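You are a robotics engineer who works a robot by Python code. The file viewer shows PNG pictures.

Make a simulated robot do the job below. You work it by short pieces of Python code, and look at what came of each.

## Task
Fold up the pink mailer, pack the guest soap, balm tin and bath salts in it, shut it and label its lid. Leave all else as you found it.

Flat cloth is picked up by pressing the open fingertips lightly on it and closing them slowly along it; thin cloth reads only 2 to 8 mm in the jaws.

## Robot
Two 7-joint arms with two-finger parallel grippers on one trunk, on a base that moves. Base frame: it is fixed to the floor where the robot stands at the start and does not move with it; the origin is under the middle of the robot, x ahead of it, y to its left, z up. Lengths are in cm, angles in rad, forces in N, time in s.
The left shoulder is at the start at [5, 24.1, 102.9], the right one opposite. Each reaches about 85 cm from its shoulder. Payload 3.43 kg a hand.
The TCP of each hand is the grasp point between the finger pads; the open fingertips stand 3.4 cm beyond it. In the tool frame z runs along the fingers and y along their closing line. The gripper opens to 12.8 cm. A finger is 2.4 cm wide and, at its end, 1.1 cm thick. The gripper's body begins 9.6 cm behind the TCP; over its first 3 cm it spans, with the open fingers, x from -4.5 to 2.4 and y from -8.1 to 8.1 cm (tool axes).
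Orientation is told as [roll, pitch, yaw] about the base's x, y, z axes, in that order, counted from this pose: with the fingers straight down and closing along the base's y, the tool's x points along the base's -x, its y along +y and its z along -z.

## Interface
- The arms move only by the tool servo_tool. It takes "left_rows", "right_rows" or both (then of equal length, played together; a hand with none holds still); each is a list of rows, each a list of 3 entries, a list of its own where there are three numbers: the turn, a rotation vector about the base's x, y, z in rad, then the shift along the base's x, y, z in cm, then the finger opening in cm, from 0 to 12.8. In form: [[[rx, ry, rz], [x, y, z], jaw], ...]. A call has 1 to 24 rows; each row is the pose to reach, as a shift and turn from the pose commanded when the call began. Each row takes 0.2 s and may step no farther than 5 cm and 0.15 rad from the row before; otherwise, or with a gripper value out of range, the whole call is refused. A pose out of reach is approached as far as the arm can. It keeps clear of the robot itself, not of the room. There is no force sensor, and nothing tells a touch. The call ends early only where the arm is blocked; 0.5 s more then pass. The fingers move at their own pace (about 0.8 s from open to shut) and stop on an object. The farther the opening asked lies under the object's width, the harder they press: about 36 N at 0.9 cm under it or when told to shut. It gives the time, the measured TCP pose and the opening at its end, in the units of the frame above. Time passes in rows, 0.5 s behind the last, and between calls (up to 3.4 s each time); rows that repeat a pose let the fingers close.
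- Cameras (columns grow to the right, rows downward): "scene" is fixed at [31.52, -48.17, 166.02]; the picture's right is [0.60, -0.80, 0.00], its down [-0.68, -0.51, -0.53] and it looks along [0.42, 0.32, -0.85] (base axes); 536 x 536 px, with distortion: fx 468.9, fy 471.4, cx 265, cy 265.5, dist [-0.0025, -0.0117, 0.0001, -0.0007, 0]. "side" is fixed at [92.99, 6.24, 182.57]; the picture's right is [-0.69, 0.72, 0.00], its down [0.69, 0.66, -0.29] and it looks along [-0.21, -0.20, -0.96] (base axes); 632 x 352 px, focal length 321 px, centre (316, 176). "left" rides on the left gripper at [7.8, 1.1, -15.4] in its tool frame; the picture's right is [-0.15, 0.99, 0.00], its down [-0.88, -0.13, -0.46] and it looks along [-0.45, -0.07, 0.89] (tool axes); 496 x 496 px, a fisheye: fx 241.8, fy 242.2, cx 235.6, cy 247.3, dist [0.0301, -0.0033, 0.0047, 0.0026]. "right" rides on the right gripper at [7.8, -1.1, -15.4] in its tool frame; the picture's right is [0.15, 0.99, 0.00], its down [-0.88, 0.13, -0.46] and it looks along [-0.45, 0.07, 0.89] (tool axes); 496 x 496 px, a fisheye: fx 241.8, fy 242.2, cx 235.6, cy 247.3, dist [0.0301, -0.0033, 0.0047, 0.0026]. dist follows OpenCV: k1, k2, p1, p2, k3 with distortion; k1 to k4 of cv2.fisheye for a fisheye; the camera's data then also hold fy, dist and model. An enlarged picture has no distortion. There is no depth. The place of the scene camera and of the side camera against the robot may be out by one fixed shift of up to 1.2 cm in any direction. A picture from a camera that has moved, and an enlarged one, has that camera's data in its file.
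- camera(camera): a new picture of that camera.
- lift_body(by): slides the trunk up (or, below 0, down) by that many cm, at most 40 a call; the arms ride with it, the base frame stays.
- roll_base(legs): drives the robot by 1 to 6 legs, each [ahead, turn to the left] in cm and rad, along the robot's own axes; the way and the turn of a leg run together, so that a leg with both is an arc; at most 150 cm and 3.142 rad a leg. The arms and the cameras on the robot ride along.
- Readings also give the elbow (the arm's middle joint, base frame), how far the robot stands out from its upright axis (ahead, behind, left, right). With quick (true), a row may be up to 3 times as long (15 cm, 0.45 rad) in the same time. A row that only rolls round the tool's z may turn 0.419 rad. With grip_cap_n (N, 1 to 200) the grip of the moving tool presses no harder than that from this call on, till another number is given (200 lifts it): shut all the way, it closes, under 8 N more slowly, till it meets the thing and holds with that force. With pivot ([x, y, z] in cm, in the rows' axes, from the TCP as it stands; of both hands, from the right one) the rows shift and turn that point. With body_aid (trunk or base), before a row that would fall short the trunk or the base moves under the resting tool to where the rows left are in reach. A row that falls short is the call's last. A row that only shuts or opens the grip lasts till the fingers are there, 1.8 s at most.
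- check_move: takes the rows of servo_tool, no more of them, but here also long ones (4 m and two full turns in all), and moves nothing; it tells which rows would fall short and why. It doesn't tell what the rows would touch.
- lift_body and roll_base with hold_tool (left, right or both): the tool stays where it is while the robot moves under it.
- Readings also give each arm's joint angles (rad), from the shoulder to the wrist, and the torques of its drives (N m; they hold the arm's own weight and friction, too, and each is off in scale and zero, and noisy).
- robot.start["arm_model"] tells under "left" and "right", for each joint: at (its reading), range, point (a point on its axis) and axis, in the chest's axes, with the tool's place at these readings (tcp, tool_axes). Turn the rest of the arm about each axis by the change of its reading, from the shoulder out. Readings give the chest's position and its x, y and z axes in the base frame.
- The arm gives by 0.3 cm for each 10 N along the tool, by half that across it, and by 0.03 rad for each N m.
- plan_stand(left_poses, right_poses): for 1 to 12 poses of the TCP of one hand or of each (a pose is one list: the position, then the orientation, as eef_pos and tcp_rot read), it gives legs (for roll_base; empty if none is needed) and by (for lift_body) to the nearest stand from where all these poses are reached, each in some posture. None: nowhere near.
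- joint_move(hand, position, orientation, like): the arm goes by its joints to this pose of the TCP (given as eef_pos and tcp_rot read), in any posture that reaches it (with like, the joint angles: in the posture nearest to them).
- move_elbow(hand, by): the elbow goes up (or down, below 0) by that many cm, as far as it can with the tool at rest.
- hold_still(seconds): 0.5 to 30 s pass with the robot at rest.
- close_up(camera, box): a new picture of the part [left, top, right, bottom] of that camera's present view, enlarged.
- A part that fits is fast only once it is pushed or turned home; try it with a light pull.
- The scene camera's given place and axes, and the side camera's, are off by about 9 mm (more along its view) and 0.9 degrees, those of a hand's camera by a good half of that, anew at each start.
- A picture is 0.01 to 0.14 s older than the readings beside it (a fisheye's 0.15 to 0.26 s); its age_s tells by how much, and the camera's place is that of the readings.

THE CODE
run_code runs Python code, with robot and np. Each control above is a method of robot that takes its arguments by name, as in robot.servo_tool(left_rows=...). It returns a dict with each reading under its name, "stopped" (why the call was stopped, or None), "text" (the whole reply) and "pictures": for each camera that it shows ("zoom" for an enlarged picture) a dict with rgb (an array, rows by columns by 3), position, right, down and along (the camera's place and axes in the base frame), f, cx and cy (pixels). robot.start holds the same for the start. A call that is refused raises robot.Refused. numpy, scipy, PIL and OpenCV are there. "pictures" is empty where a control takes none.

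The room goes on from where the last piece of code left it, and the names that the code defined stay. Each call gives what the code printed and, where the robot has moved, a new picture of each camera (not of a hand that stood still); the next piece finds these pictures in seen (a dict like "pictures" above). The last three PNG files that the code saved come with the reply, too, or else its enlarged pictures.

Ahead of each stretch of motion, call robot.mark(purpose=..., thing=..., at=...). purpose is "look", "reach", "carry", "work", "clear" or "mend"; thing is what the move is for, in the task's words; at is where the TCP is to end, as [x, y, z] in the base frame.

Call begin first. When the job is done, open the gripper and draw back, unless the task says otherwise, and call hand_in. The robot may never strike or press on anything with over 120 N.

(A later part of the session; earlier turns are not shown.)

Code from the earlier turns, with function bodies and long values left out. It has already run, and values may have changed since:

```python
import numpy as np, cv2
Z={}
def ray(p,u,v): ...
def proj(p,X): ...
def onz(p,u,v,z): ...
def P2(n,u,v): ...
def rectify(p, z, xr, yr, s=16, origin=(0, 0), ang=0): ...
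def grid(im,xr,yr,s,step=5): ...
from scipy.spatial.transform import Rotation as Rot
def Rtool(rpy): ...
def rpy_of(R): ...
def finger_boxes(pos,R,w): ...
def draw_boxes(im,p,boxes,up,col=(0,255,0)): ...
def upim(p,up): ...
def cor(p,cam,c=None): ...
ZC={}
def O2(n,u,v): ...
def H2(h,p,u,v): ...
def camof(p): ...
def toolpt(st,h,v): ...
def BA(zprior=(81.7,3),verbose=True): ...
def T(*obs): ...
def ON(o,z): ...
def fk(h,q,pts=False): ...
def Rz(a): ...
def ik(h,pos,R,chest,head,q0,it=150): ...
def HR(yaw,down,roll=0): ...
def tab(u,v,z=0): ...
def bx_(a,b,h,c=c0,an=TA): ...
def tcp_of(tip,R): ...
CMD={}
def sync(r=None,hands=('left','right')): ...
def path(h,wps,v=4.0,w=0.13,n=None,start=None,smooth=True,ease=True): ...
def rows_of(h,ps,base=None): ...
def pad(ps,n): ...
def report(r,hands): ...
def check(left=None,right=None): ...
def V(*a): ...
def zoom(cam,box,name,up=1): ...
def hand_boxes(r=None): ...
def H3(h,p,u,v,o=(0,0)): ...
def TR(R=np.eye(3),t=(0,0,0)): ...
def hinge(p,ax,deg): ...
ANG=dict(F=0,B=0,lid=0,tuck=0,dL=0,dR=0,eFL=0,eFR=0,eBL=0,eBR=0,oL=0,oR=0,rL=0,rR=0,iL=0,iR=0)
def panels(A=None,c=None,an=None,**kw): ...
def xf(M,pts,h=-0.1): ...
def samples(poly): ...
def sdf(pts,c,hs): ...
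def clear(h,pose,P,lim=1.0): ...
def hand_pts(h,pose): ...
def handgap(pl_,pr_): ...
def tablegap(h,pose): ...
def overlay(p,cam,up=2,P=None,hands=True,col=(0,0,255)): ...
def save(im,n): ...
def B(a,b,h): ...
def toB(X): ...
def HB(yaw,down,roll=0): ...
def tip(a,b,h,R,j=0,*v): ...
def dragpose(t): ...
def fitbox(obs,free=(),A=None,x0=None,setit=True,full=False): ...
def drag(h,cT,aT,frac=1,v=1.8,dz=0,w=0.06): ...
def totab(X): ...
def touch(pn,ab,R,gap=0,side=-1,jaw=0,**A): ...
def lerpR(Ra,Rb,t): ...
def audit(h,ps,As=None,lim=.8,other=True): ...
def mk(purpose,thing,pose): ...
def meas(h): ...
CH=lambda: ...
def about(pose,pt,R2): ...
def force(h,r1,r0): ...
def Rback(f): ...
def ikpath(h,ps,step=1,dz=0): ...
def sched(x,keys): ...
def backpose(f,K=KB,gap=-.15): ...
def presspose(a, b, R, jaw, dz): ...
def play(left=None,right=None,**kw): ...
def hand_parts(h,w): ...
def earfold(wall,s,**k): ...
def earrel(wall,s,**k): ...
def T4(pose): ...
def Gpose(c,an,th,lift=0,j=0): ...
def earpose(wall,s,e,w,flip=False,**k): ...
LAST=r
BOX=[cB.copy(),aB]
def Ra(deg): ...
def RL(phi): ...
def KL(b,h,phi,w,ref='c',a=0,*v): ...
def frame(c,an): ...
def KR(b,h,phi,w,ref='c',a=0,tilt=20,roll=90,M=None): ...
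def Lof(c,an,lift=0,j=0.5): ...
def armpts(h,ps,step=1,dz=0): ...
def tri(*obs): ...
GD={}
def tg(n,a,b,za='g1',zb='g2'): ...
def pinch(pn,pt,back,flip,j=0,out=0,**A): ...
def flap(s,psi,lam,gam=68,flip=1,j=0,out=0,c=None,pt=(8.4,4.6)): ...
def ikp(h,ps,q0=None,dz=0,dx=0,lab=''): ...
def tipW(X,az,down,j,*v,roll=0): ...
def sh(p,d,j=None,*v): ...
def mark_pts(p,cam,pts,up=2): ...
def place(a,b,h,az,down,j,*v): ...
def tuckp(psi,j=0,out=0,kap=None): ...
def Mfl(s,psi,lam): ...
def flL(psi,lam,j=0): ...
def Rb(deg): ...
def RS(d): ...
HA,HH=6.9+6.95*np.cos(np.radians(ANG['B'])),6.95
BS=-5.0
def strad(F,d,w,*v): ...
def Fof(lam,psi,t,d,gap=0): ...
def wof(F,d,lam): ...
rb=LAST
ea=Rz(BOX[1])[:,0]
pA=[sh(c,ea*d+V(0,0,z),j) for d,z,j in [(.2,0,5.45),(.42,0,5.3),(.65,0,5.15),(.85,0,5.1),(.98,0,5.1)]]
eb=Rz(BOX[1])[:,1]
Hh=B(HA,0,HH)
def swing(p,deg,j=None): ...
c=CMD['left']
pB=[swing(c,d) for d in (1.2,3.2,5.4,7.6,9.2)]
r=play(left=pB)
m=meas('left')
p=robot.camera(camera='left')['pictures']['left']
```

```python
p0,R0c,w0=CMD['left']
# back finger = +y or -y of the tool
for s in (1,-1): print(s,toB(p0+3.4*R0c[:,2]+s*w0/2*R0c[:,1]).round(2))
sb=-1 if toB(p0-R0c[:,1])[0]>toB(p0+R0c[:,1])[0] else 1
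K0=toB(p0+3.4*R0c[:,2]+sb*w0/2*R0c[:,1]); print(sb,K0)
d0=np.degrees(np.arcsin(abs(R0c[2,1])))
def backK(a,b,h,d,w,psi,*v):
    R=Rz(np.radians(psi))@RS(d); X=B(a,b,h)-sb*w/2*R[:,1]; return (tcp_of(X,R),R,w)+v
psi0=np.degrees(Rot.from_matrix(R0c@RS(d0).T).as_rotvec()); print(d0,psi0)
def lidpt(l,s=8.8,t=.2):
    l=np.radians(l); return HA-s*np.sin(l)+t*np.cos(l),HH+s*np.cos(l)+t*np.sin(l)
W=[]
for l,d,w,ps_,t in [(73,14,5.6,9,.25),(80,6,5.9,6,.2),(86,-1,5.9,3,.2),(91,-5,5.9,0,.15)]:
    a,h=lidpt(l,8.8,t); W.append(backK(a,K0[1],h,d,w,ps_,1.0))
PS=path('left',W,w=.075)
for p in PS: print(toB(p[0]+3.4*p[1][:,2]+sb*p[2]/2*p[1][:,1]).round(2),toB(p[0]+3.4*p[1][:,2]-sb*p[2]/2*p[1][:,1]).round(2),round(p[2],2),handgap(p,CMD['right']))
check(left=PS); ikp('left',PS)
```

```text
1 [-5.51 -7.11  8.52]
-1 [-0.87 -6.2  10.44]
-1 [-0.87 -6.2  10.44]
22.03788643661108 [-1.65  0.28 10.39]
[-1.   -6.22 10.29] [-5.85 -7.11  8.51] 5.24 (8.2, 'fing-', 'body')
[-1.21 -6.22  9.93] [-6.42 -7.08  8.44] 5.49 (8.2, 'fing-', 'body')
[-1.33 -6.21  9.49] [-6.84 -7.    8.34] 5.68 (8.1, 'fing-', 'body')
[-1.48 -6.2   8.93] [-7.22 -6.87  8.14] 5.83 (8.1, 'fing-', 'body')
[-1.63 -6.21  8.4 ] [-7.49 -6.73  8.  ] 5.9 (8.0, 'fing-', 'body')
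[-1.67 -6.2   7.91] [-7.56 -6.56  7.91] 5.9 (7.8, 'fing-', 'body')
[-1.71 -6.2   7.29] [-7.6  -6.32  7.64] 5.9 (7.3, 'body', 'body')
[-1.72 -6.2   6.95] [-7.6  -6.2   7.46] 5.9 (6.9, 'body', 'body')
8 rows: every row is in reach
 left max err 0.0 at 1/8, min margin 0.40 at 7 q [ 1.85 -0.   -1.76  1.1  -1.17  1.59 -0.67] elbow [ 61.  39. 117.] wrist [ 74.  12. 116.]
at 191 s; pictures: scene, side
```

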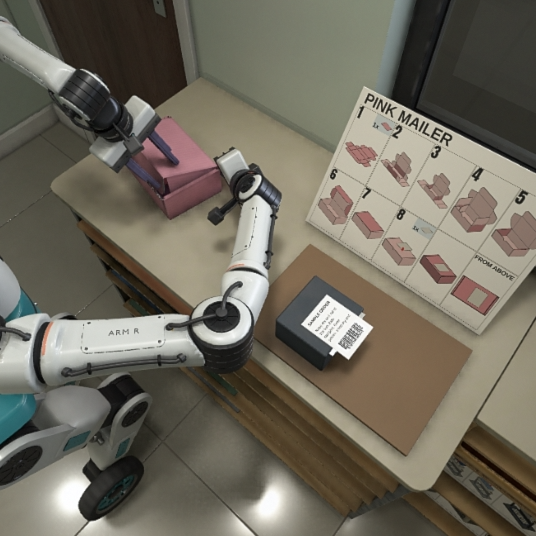

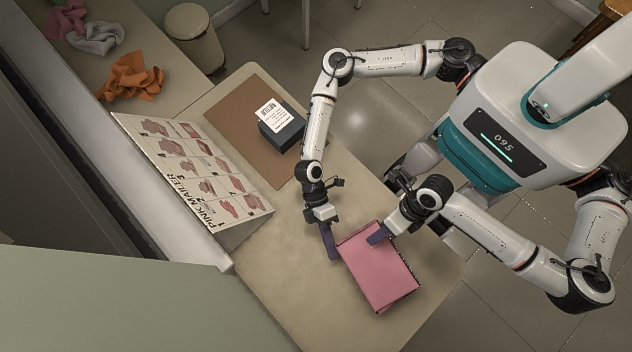

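```python
mk('work','pink mailer lid',PS[-1])
r0=LAST
r=play(left=PS[:5]); dv=meas('left')[0]-CMD['left'][0]; print(dv.round(2),force('left',r,r0).round(1))
if dv[2]<0.5:
    r=play(left=PS[5:]); dv=meas('left')[0]-CMD['left'][0]; print(dv.round(2),force('left',r,r0).round(1))
zoom('scene',[105,110,235,230],'s'); zoom('side',[320,200,440,325],'d')
save(upim(Z['s'],2),'a'); save(upim(Z['d'],2),'b')
p=robot.camera(camera='left')['pictures']['left']; save(upim(p,2),'c')
```

```text
t 192.8 rows 5
left tcp [71.88 12.69 93.78] dev [-0.01  0.06 -0.1 ] rotdev [-0.   0.   0.3] w 5.88 q [ 1.84  0.08 -1.65  1.32 -1.36  1.55 -0.42] tq [11.22  1.45  3.47 -1.38  0.27 -0.57  0.  ]
right tcp [83.76  5.22 87.55] dev [-0.07 -0.13 -0.06] rotdev [0.  0.1 0.1] w 0.01 q [ 1.47  0.76 -1.68  1.4   2.35 -0.62  0.32] tq [12.72 -0.26  5.91  1.82  0.63  0.07 -0.11]
[-0.01  0.06 -0.1 ] [-4.9 -1.1 -0.5]
t 193.7 rows 3
left tcp [72.44 12.91 92.77] dev [ 0.05  0.1  -0.1 ] rotdev [-0.4 -0.3  0. ] w 5.88 q [ 1.78  0.01 -1.64  1.11 -1.29  1.65 -0.64] tq [11.35  2.02  2.93 -1.49  0.08 -0.09 -0.09]
right tcp [83.75  5.22 87.55] dev [-0.08 -0.13 -0.06] rotdev [0.  0.1 0.1] w 0.01 q [ 1.47  0.76 -1.68  1.41  2.35 -0.62  0.32] tq [13.18  0.28  6.32  1.79  0.63  0.07 -0.1 ]
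[ 0.05  0.1  -0.1 ] [-4.7  0.3 -0.4]
at 194 s; pictures: scene, left, side, a.png, b.png, c.png
```

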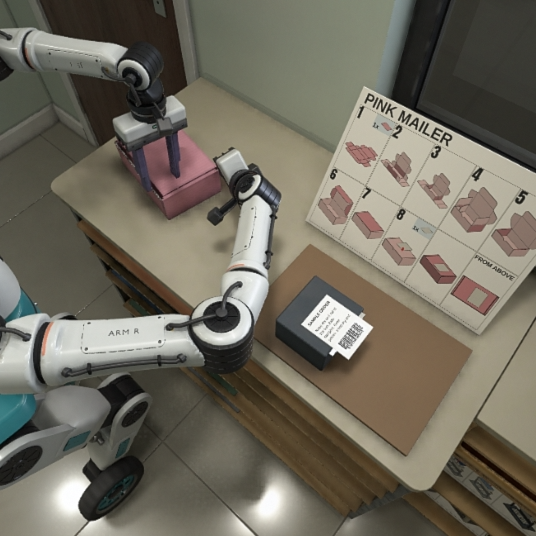

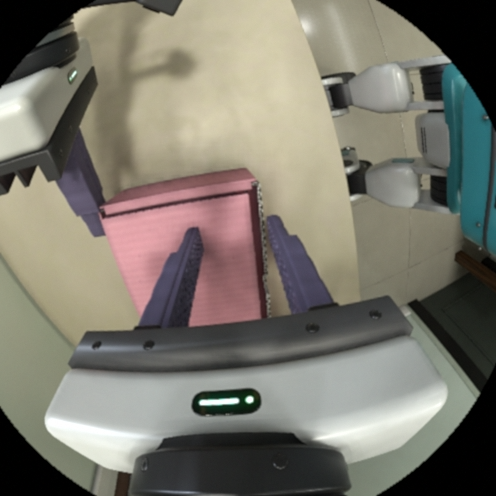

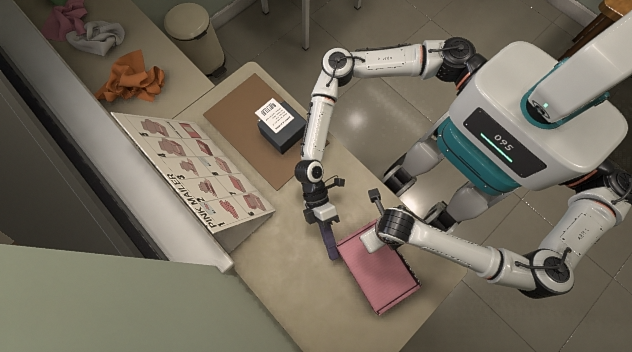

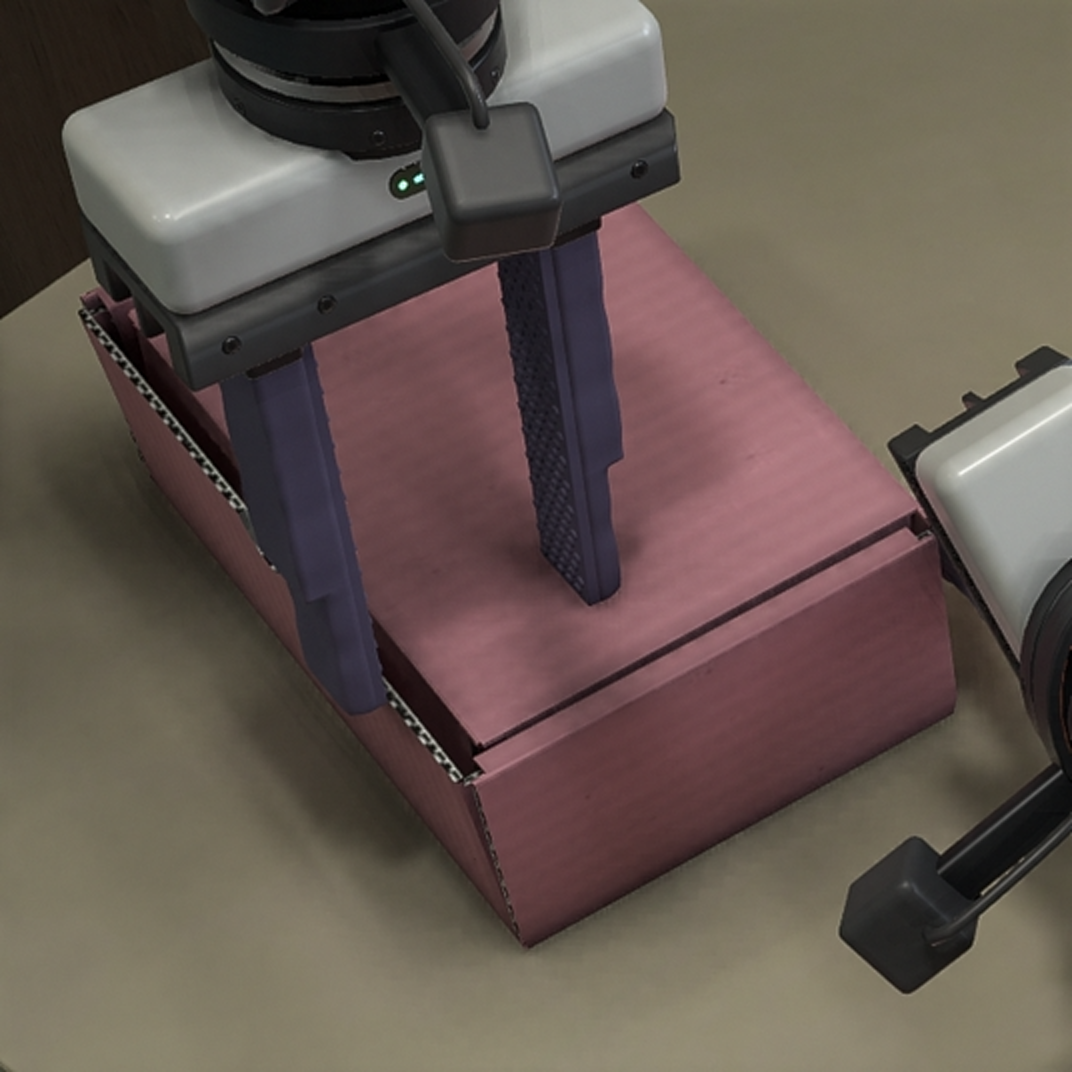

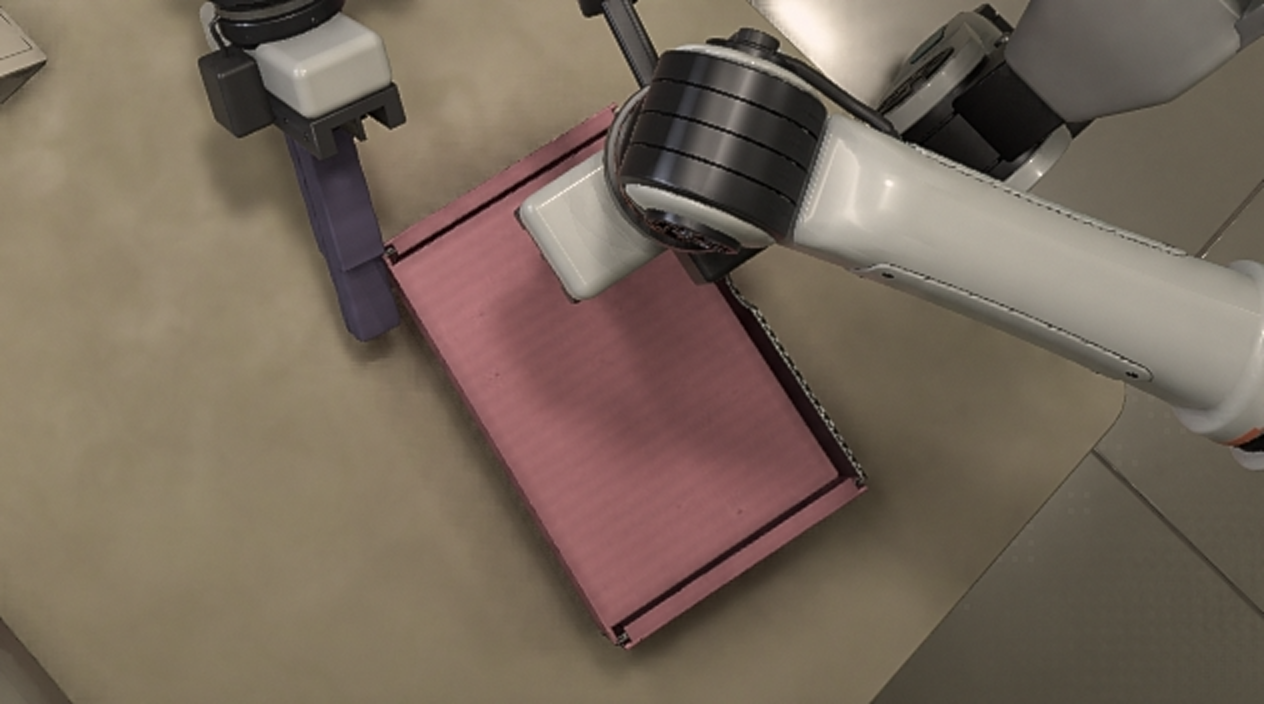

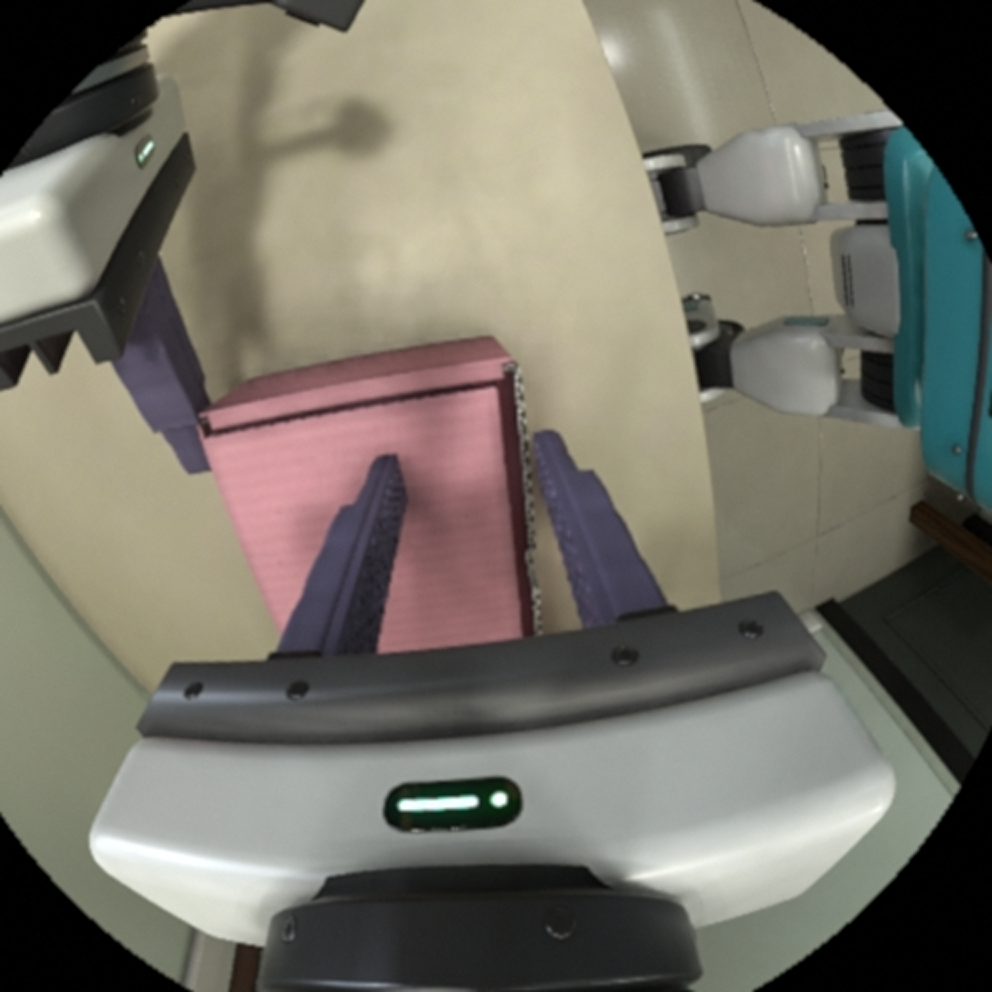

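```python
c=CMD['left']; r0=LAST
pA=backK(-1.72,K0[1],6.68,-7,5.9,0)
mk('work','pink mailer lid',pA)
r=play(left=path('left',[pA],n=2)); print(force('left',r,r0).round(1))
zoom('scene',[105,110,235,230],'s0')
pB=backK(-1.9,K0[1]+0.5,11.0,-2,5.9,0)
mk('clear','pink mailer lid',pB)
r=play(left=path('left',[pB],v=1.2))
zoom('scene',[105,110,235,230],'s'); zoom('side',[320,200,440,325],'d')
save(np.hstack([Z['s0']['rgb'],Z['s']['rgb']]),'a'); save(upim(Z['s'],2),'b')
p=robot.camera(camera='left')['pictures']['left']; save(upim(p,2),'c')
```

```text
t 194.3 rows 2
left tcp [72.58 12.75 92.71] dev [ 0.07 -0.02  0.02] rotdev [-0.2 -0.4  0.2] w 5.86 q [ 1.77 -0.01 -1.64  1.05 -1.27  1.68 -0.67] tq [10.24  1.07  2.6  -1.37  0.19 -0.35  0.01]
right tcp [83.75  5.22 87.55] dev [-0.08 -0.13 -0.06] rotdev [0.  0.1 0.1] w 0.01 q [ 1.47  0.76 -1.68  1.4   2.35 -0.61  0.32] tq [13.17 -0.57  6.34  1.36  0.78  0.06 -0.13]
[-0.3 -1.1 -2.5]
t 195.6 rows 4
left tcp [72.17 13.55 96.6 ] dev [ 0.01  0.16 -0.18] rotdev [-0.1 -0.1  0.2] w 5.85 q [ 1.86  0.05 -1.63  1.18 -1.26  1.66 -0.61] tq [12.37  2.05  3.67 -2.45  0.13 -0.08 -0.02]
right tcp [83.76  5.23 87.53] dev [-0.07 -0.12 -0.08] rotdev [0.1 0.  0.1] w 0.01 q [ 1.46  0.76 -1.68  1.4   2.35 -0.61  0.31] tq [14.05  0.48  5.73  1.72  0.59  0.23 -0.06]
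at 196 s; pictures: scene, left, side, a.png, b.png, c.png
```

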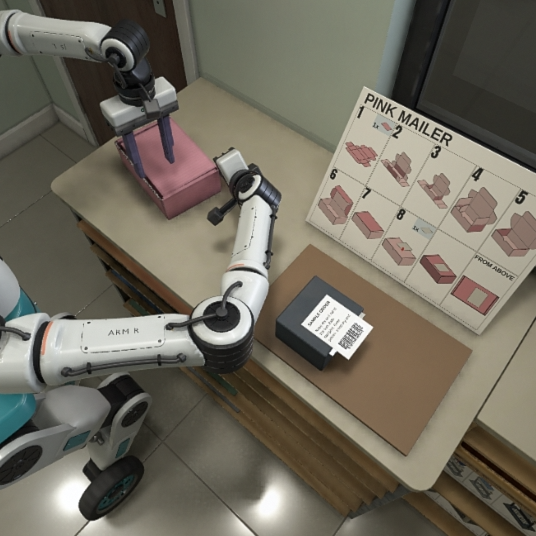

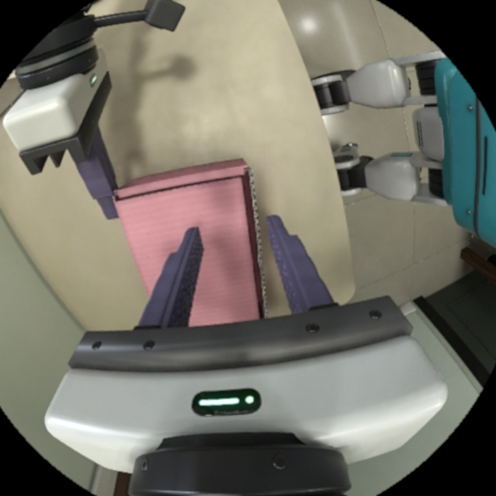

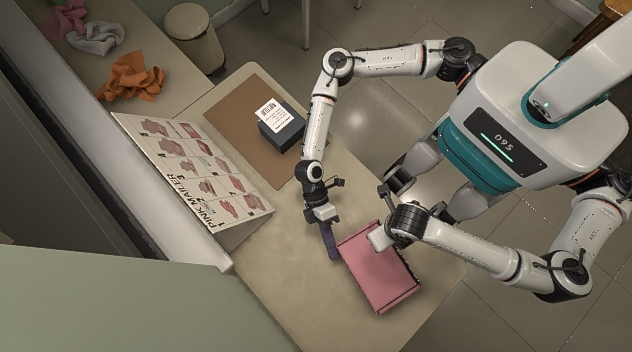

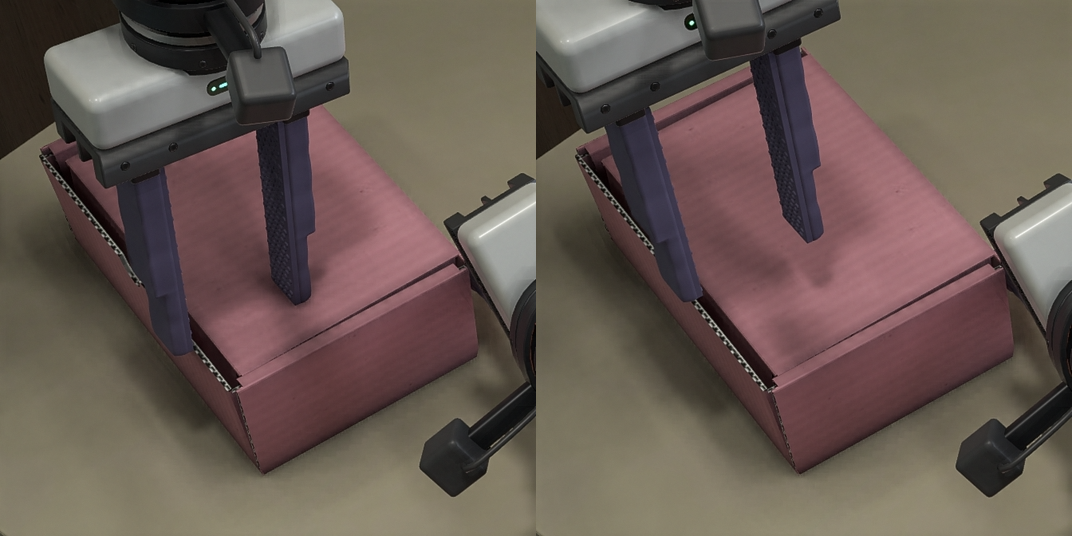

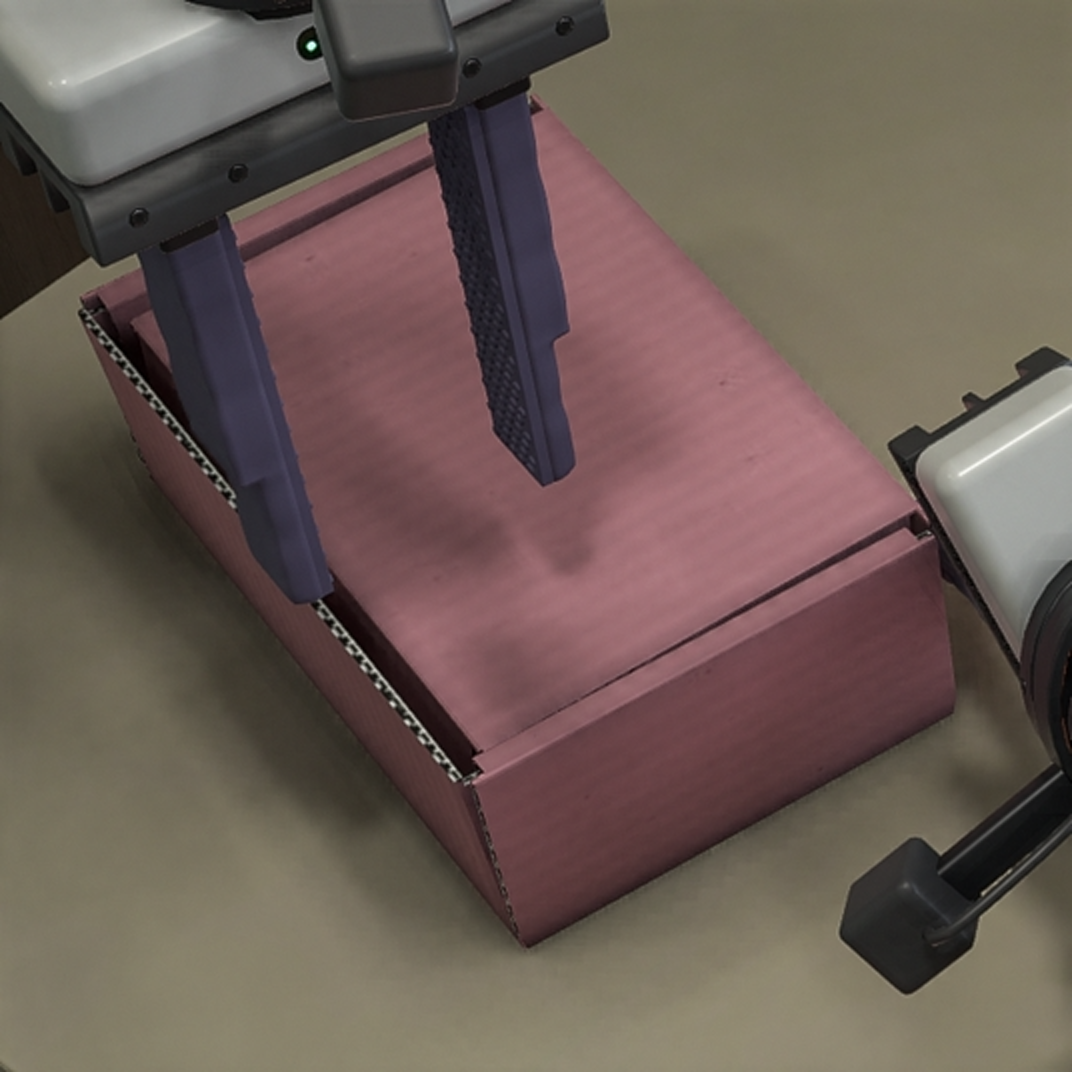

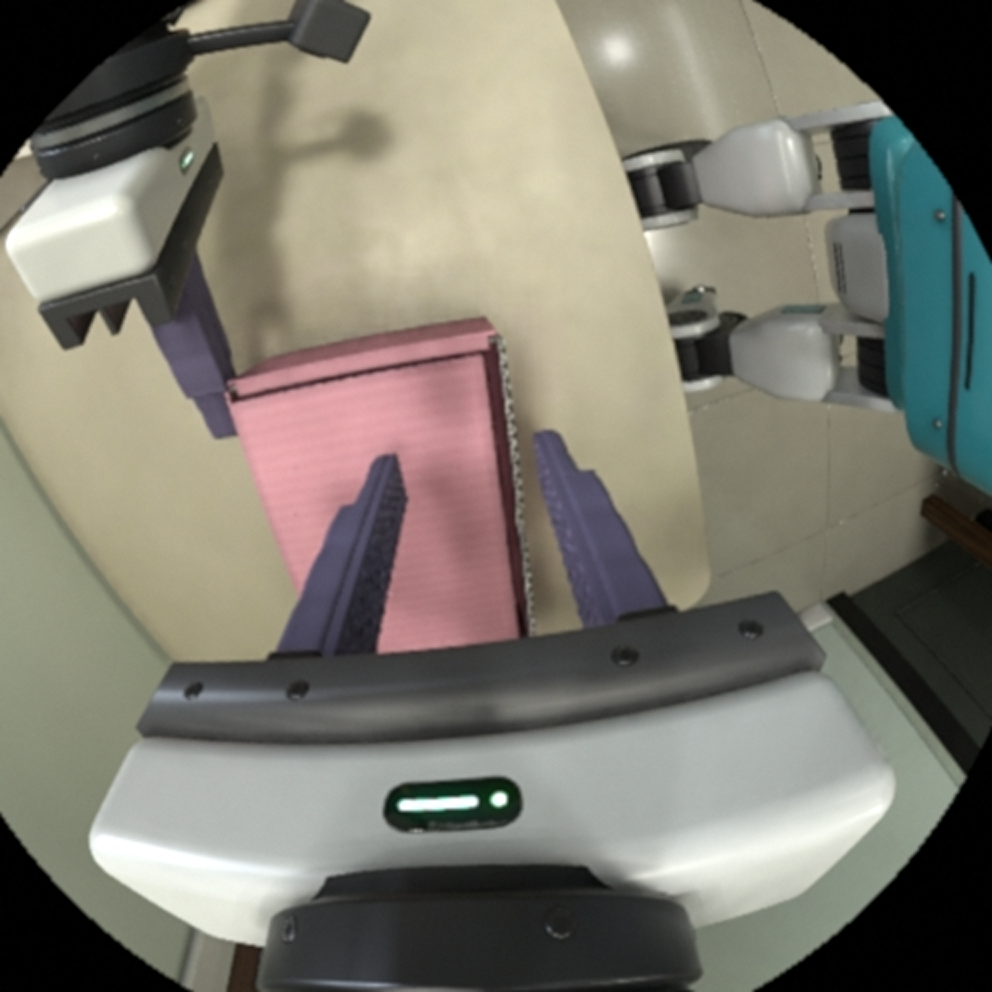

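```python
zoom('scene',[405,205,525,335],'card'); save(upim(Z['card'],2),'a')
zoom('scene',[285,270,385,375],'l1'); save(upim(Z['l1'],2),'b')
zoom('side',[245,85,320,160],'l2'); save(upim(Z['l2'],2),'c')
print({k:v for k,v in GD.items() if 'lab' in k})
```

```text
{'lab1': array([ 70.21, -30.76,  90.41]), 'lab2': array([ 69.89, -40.73,  90.3 ]), 'lab3': array([ 62.3 , -40.44,  90.31])}
at 196 s; pictures: b.png, l2.png, c.png
```

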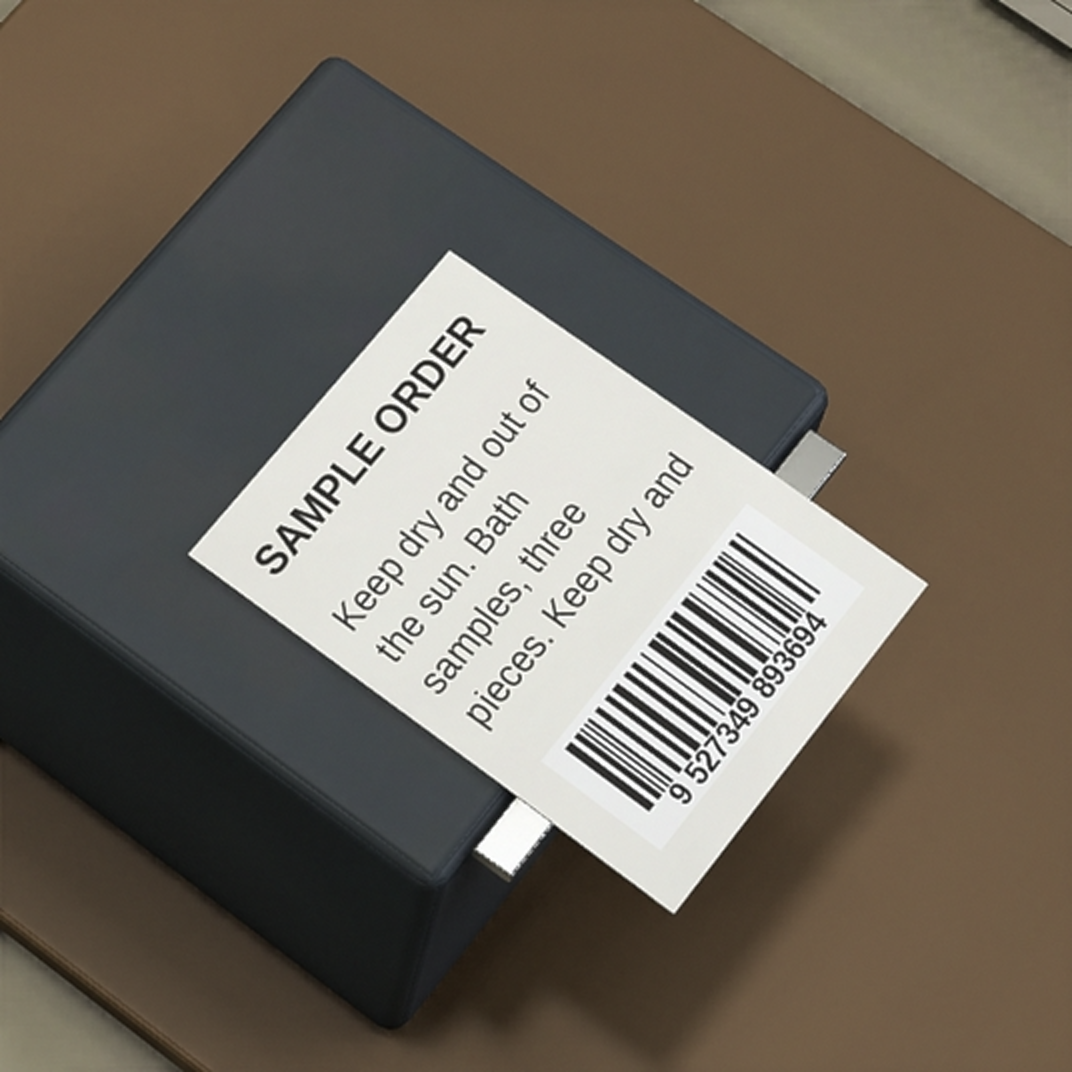

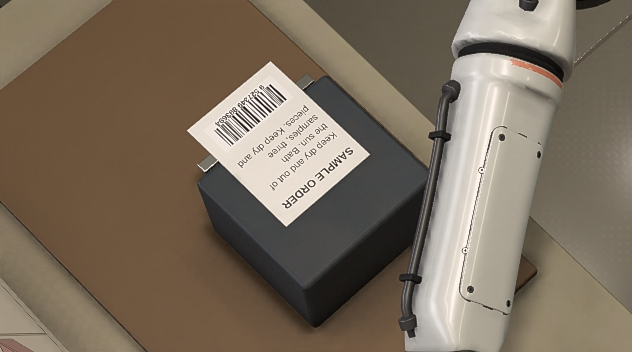

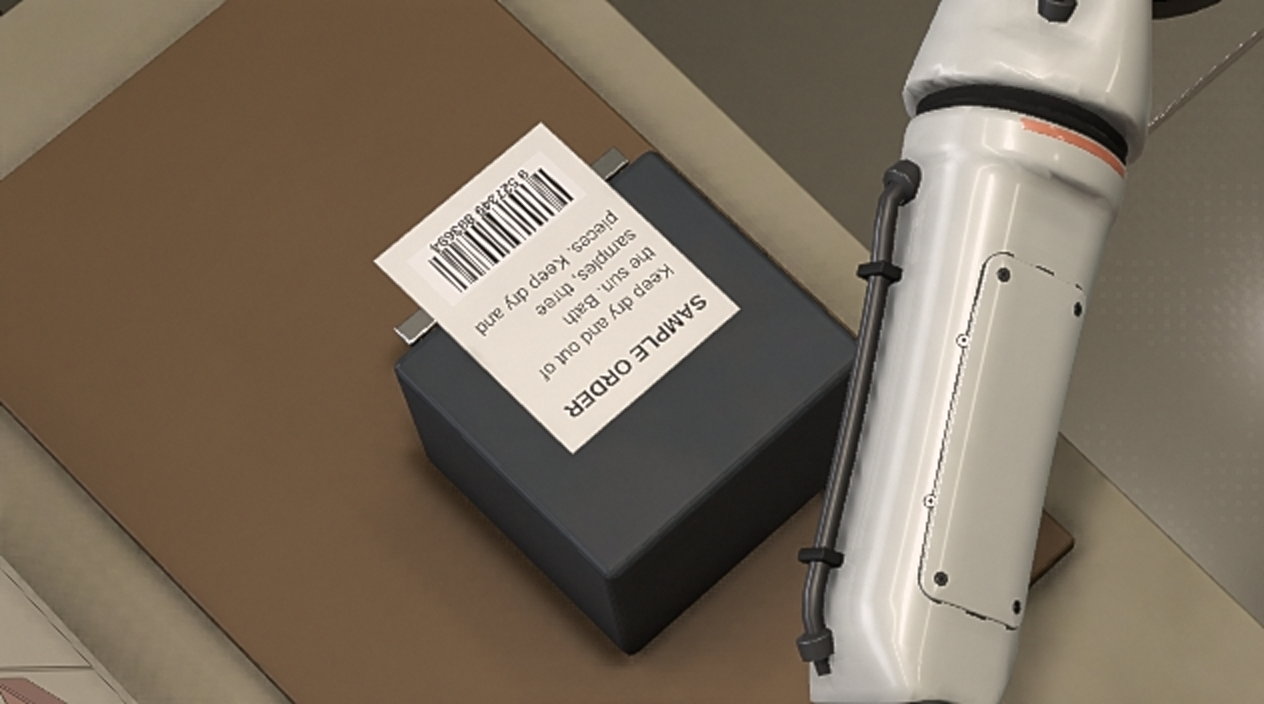

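View a.png

```text
The path a.png is not an absolute path, it should start with `/`. Maybe you meant /a.png?
```

```python
import os; print(os.getcwd())
p=robot.close_up(camera='scene',box=[410,235,510,335])['pictures']['zoom']; Z['card2']=p; ZC['card2']='scene'
save(upim(p,2),'a')
p=robot.close_up(camera='side',box=[190,165,280,245])['pictures']['zoom']; Z['card3']=p; ZC['card3']='side'
save(upim(p,2),'b')
```

```text
/workdir/runs/start0
at 196 s; pictures: a.png, b.png
```

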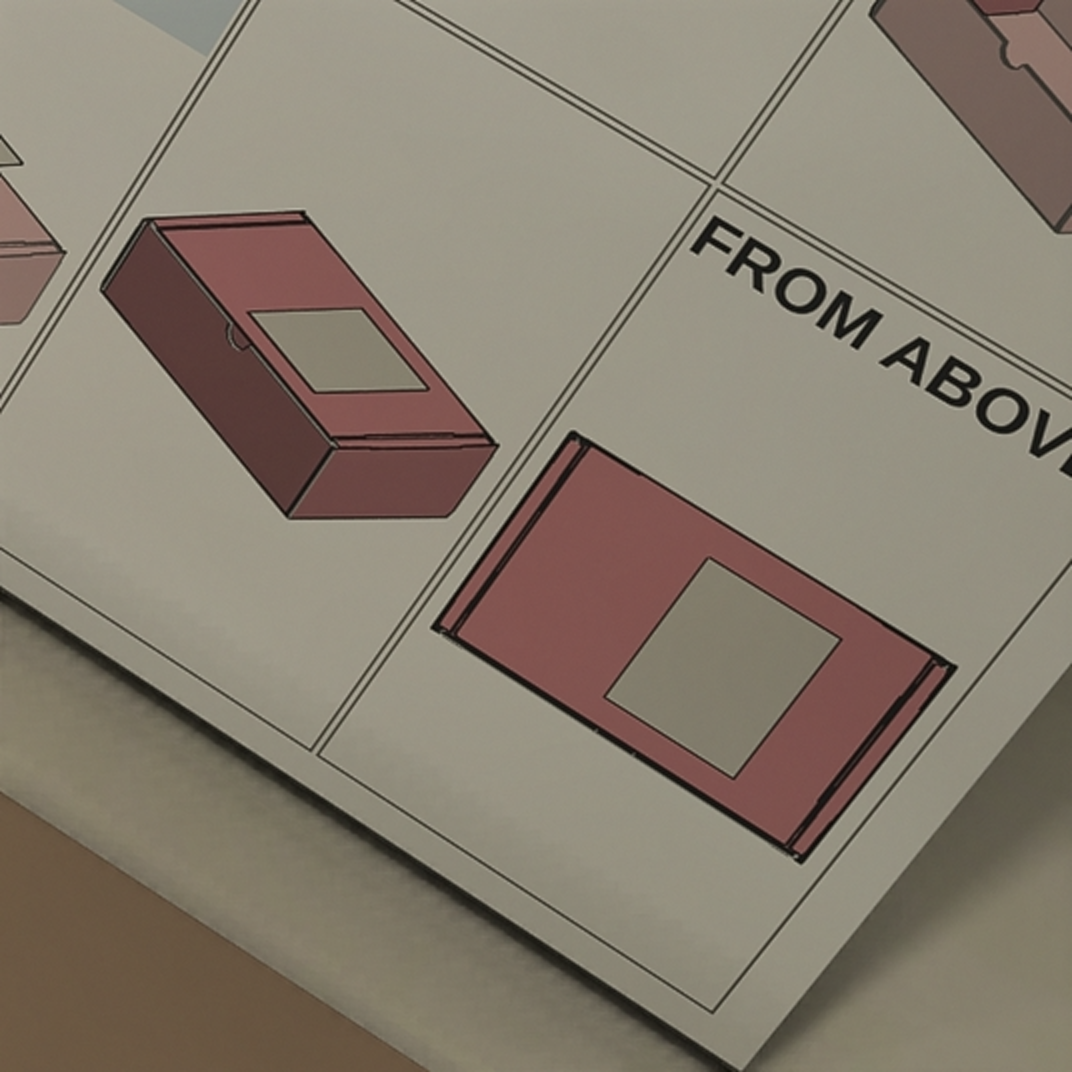

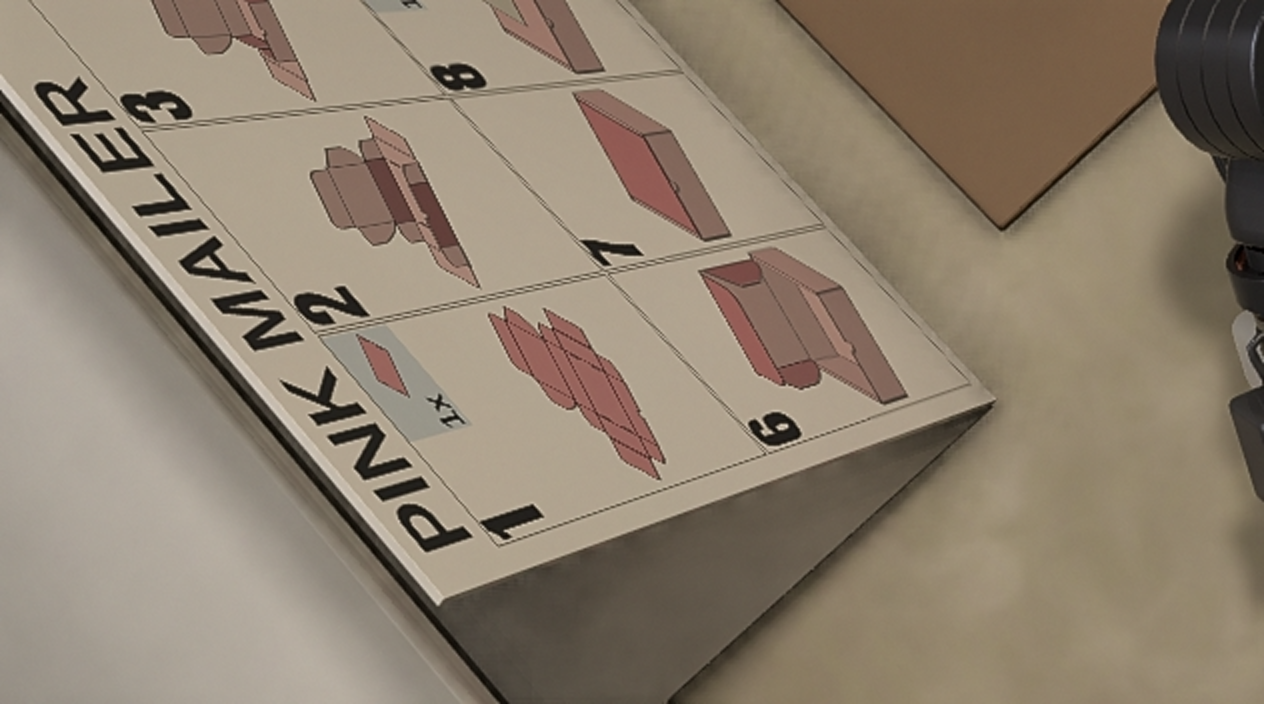

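```python
src=np.float32([(573,432),(957,666),(801,862),(432,628)]); dst=np.float32([(7.2,11),(7.2,-11),(-7.2,-11),(-7.2,11)])
Hm=cv2.getPerspectiveTransform(src,dst); q=cv2.perspectiveTransform(np.float32([[(710,558),(841,640),(735,778),(605,696)]]),Hm)[0]; print(q,q.mean(0))
LP={}
for n,a,b in [('lab1',(449,251),(575,453)),('lab2',(928,584),(374,261)),('lab3',(674,913),(541,123)),('lab4',(188,553),(740,308)),('barFo',(508,876),(613,148)),('barFi',(473,852),(628,162)),('barBo',(847,455),(394,328)),('barBi',(812,430),(409,343))]:
    X,res=T(O2('l1',*a),O2('l2',*b)); LP[n]=X; print(n,X,res)
ex=(LP['lab2']-LP['lab3']+LP['lab1']-LP['lab4']); ey=(LP['lab1']-LP['lab2']+LP['lab4']-LP['lab3'])
print(np.linalg.norm(ex)/2,np.linalg.norm(ey)/2,np.degrees(np.arctan2(ex[1],ex[0])),np.degrees(np.arctan2(ey[1],ey[0])))
zoom('scene',[105,110,235,230],'s'); zoom('side',[320,200,440,325],'d')
ANG['lid']=93.5; ANG['tuck']=82
save(overlay(Z['s'],'scene',2,hands=False),'a'); save(overlay(Z['d'],'side',2,hands=False),'b')
print({k:LAST[k] for k in LAST if 'chest' in k or 'base' in k})
print([(j['range']) for j in robot.start['arm_model']['right']['joints']] if 'joints' in robot.start['arm_model']['right'] else robot.start['arm_model']['right'])
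```

```text
[[ 5.11  1.72]
 [ 5.02 -5.83]
 [-5.08 -5.88]
 [-5.08  1.78]] [-0.01 -2.05]
lab1 [ 70.23 -30.73  90.41] [0.02, 0.02]
lab2 [ 69.93 -40.73  90.29] [0.01, 0.01]
lab3 [ 62.36 -40.47  90.29] [0.01, 0.01]
lab4 [ 62.68 -30.5   90.47] [0.01, 0.01]
barFo [ 61.28 -37.99  90.24] [0.05, 0.05]
barFi [ 61.29 -37.28  90.17] [0.03, 0.03]
barBo [ 71.18 -38.39  90.3 ] [0.03, 0.03]
barBi [ 71.22 -37.65  90.28] [0.01, 0.01]
7.565735702881432 9.990378815560817 -1.8750101209894112 88.23125590094519
{'chest position': [24.0, 20.25, 108.7], 'chest axes': [[0.9957, -0.0922, 0.0], [0.0922, 0.9957, -0.0001], [0.0, 0.0001, 1.0]]}
{'at': [1.71252, 1.23203, -1.24774, 1.74934, 1.70798, -2.00992, 0.55554], 'range': [[-1.15192, 2.96706], [-0.40143, 2.56563], [-2.56563, 2.56563], [0.03491, 2.51327], [-2.86234, 2.86234], [-2.00713, 2.00713], [-3.00197, 3.00197]], 'point': [[5.0, -17.67, 0.0], [5.0, -24.11, 0.0], [8.06, -32.89, 0.44], [16.88, -52.72, 2.34], [25.2, -49.88, 6.67], [40.89, -40.14, 15.34], [40.89, -40.14, 9.84]], 'axis': [[0.0, -1.0, 0.0], [0.1413, 0.0, -0.99], [0.3289, -0.9432, 0.0469], [-0.4303, -0.1055, 0.8965], [0.7688, 0.4776, 0.4252], [0.5274, -0.8496, 0.0008], [0.0004, -0.0007, -1.0]], 'slides': [False, False, False, False, False, False, False], 'tcp': [40.9, -40.15, -8.26], 'tool_axes': [[-1.0, 0.0, -0.0004], [0.0, 1.0, -0.0007], [0.0004, -0.0007, -1.0]]}
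at 196 s; pictures: d.png, a.png, b.png
```

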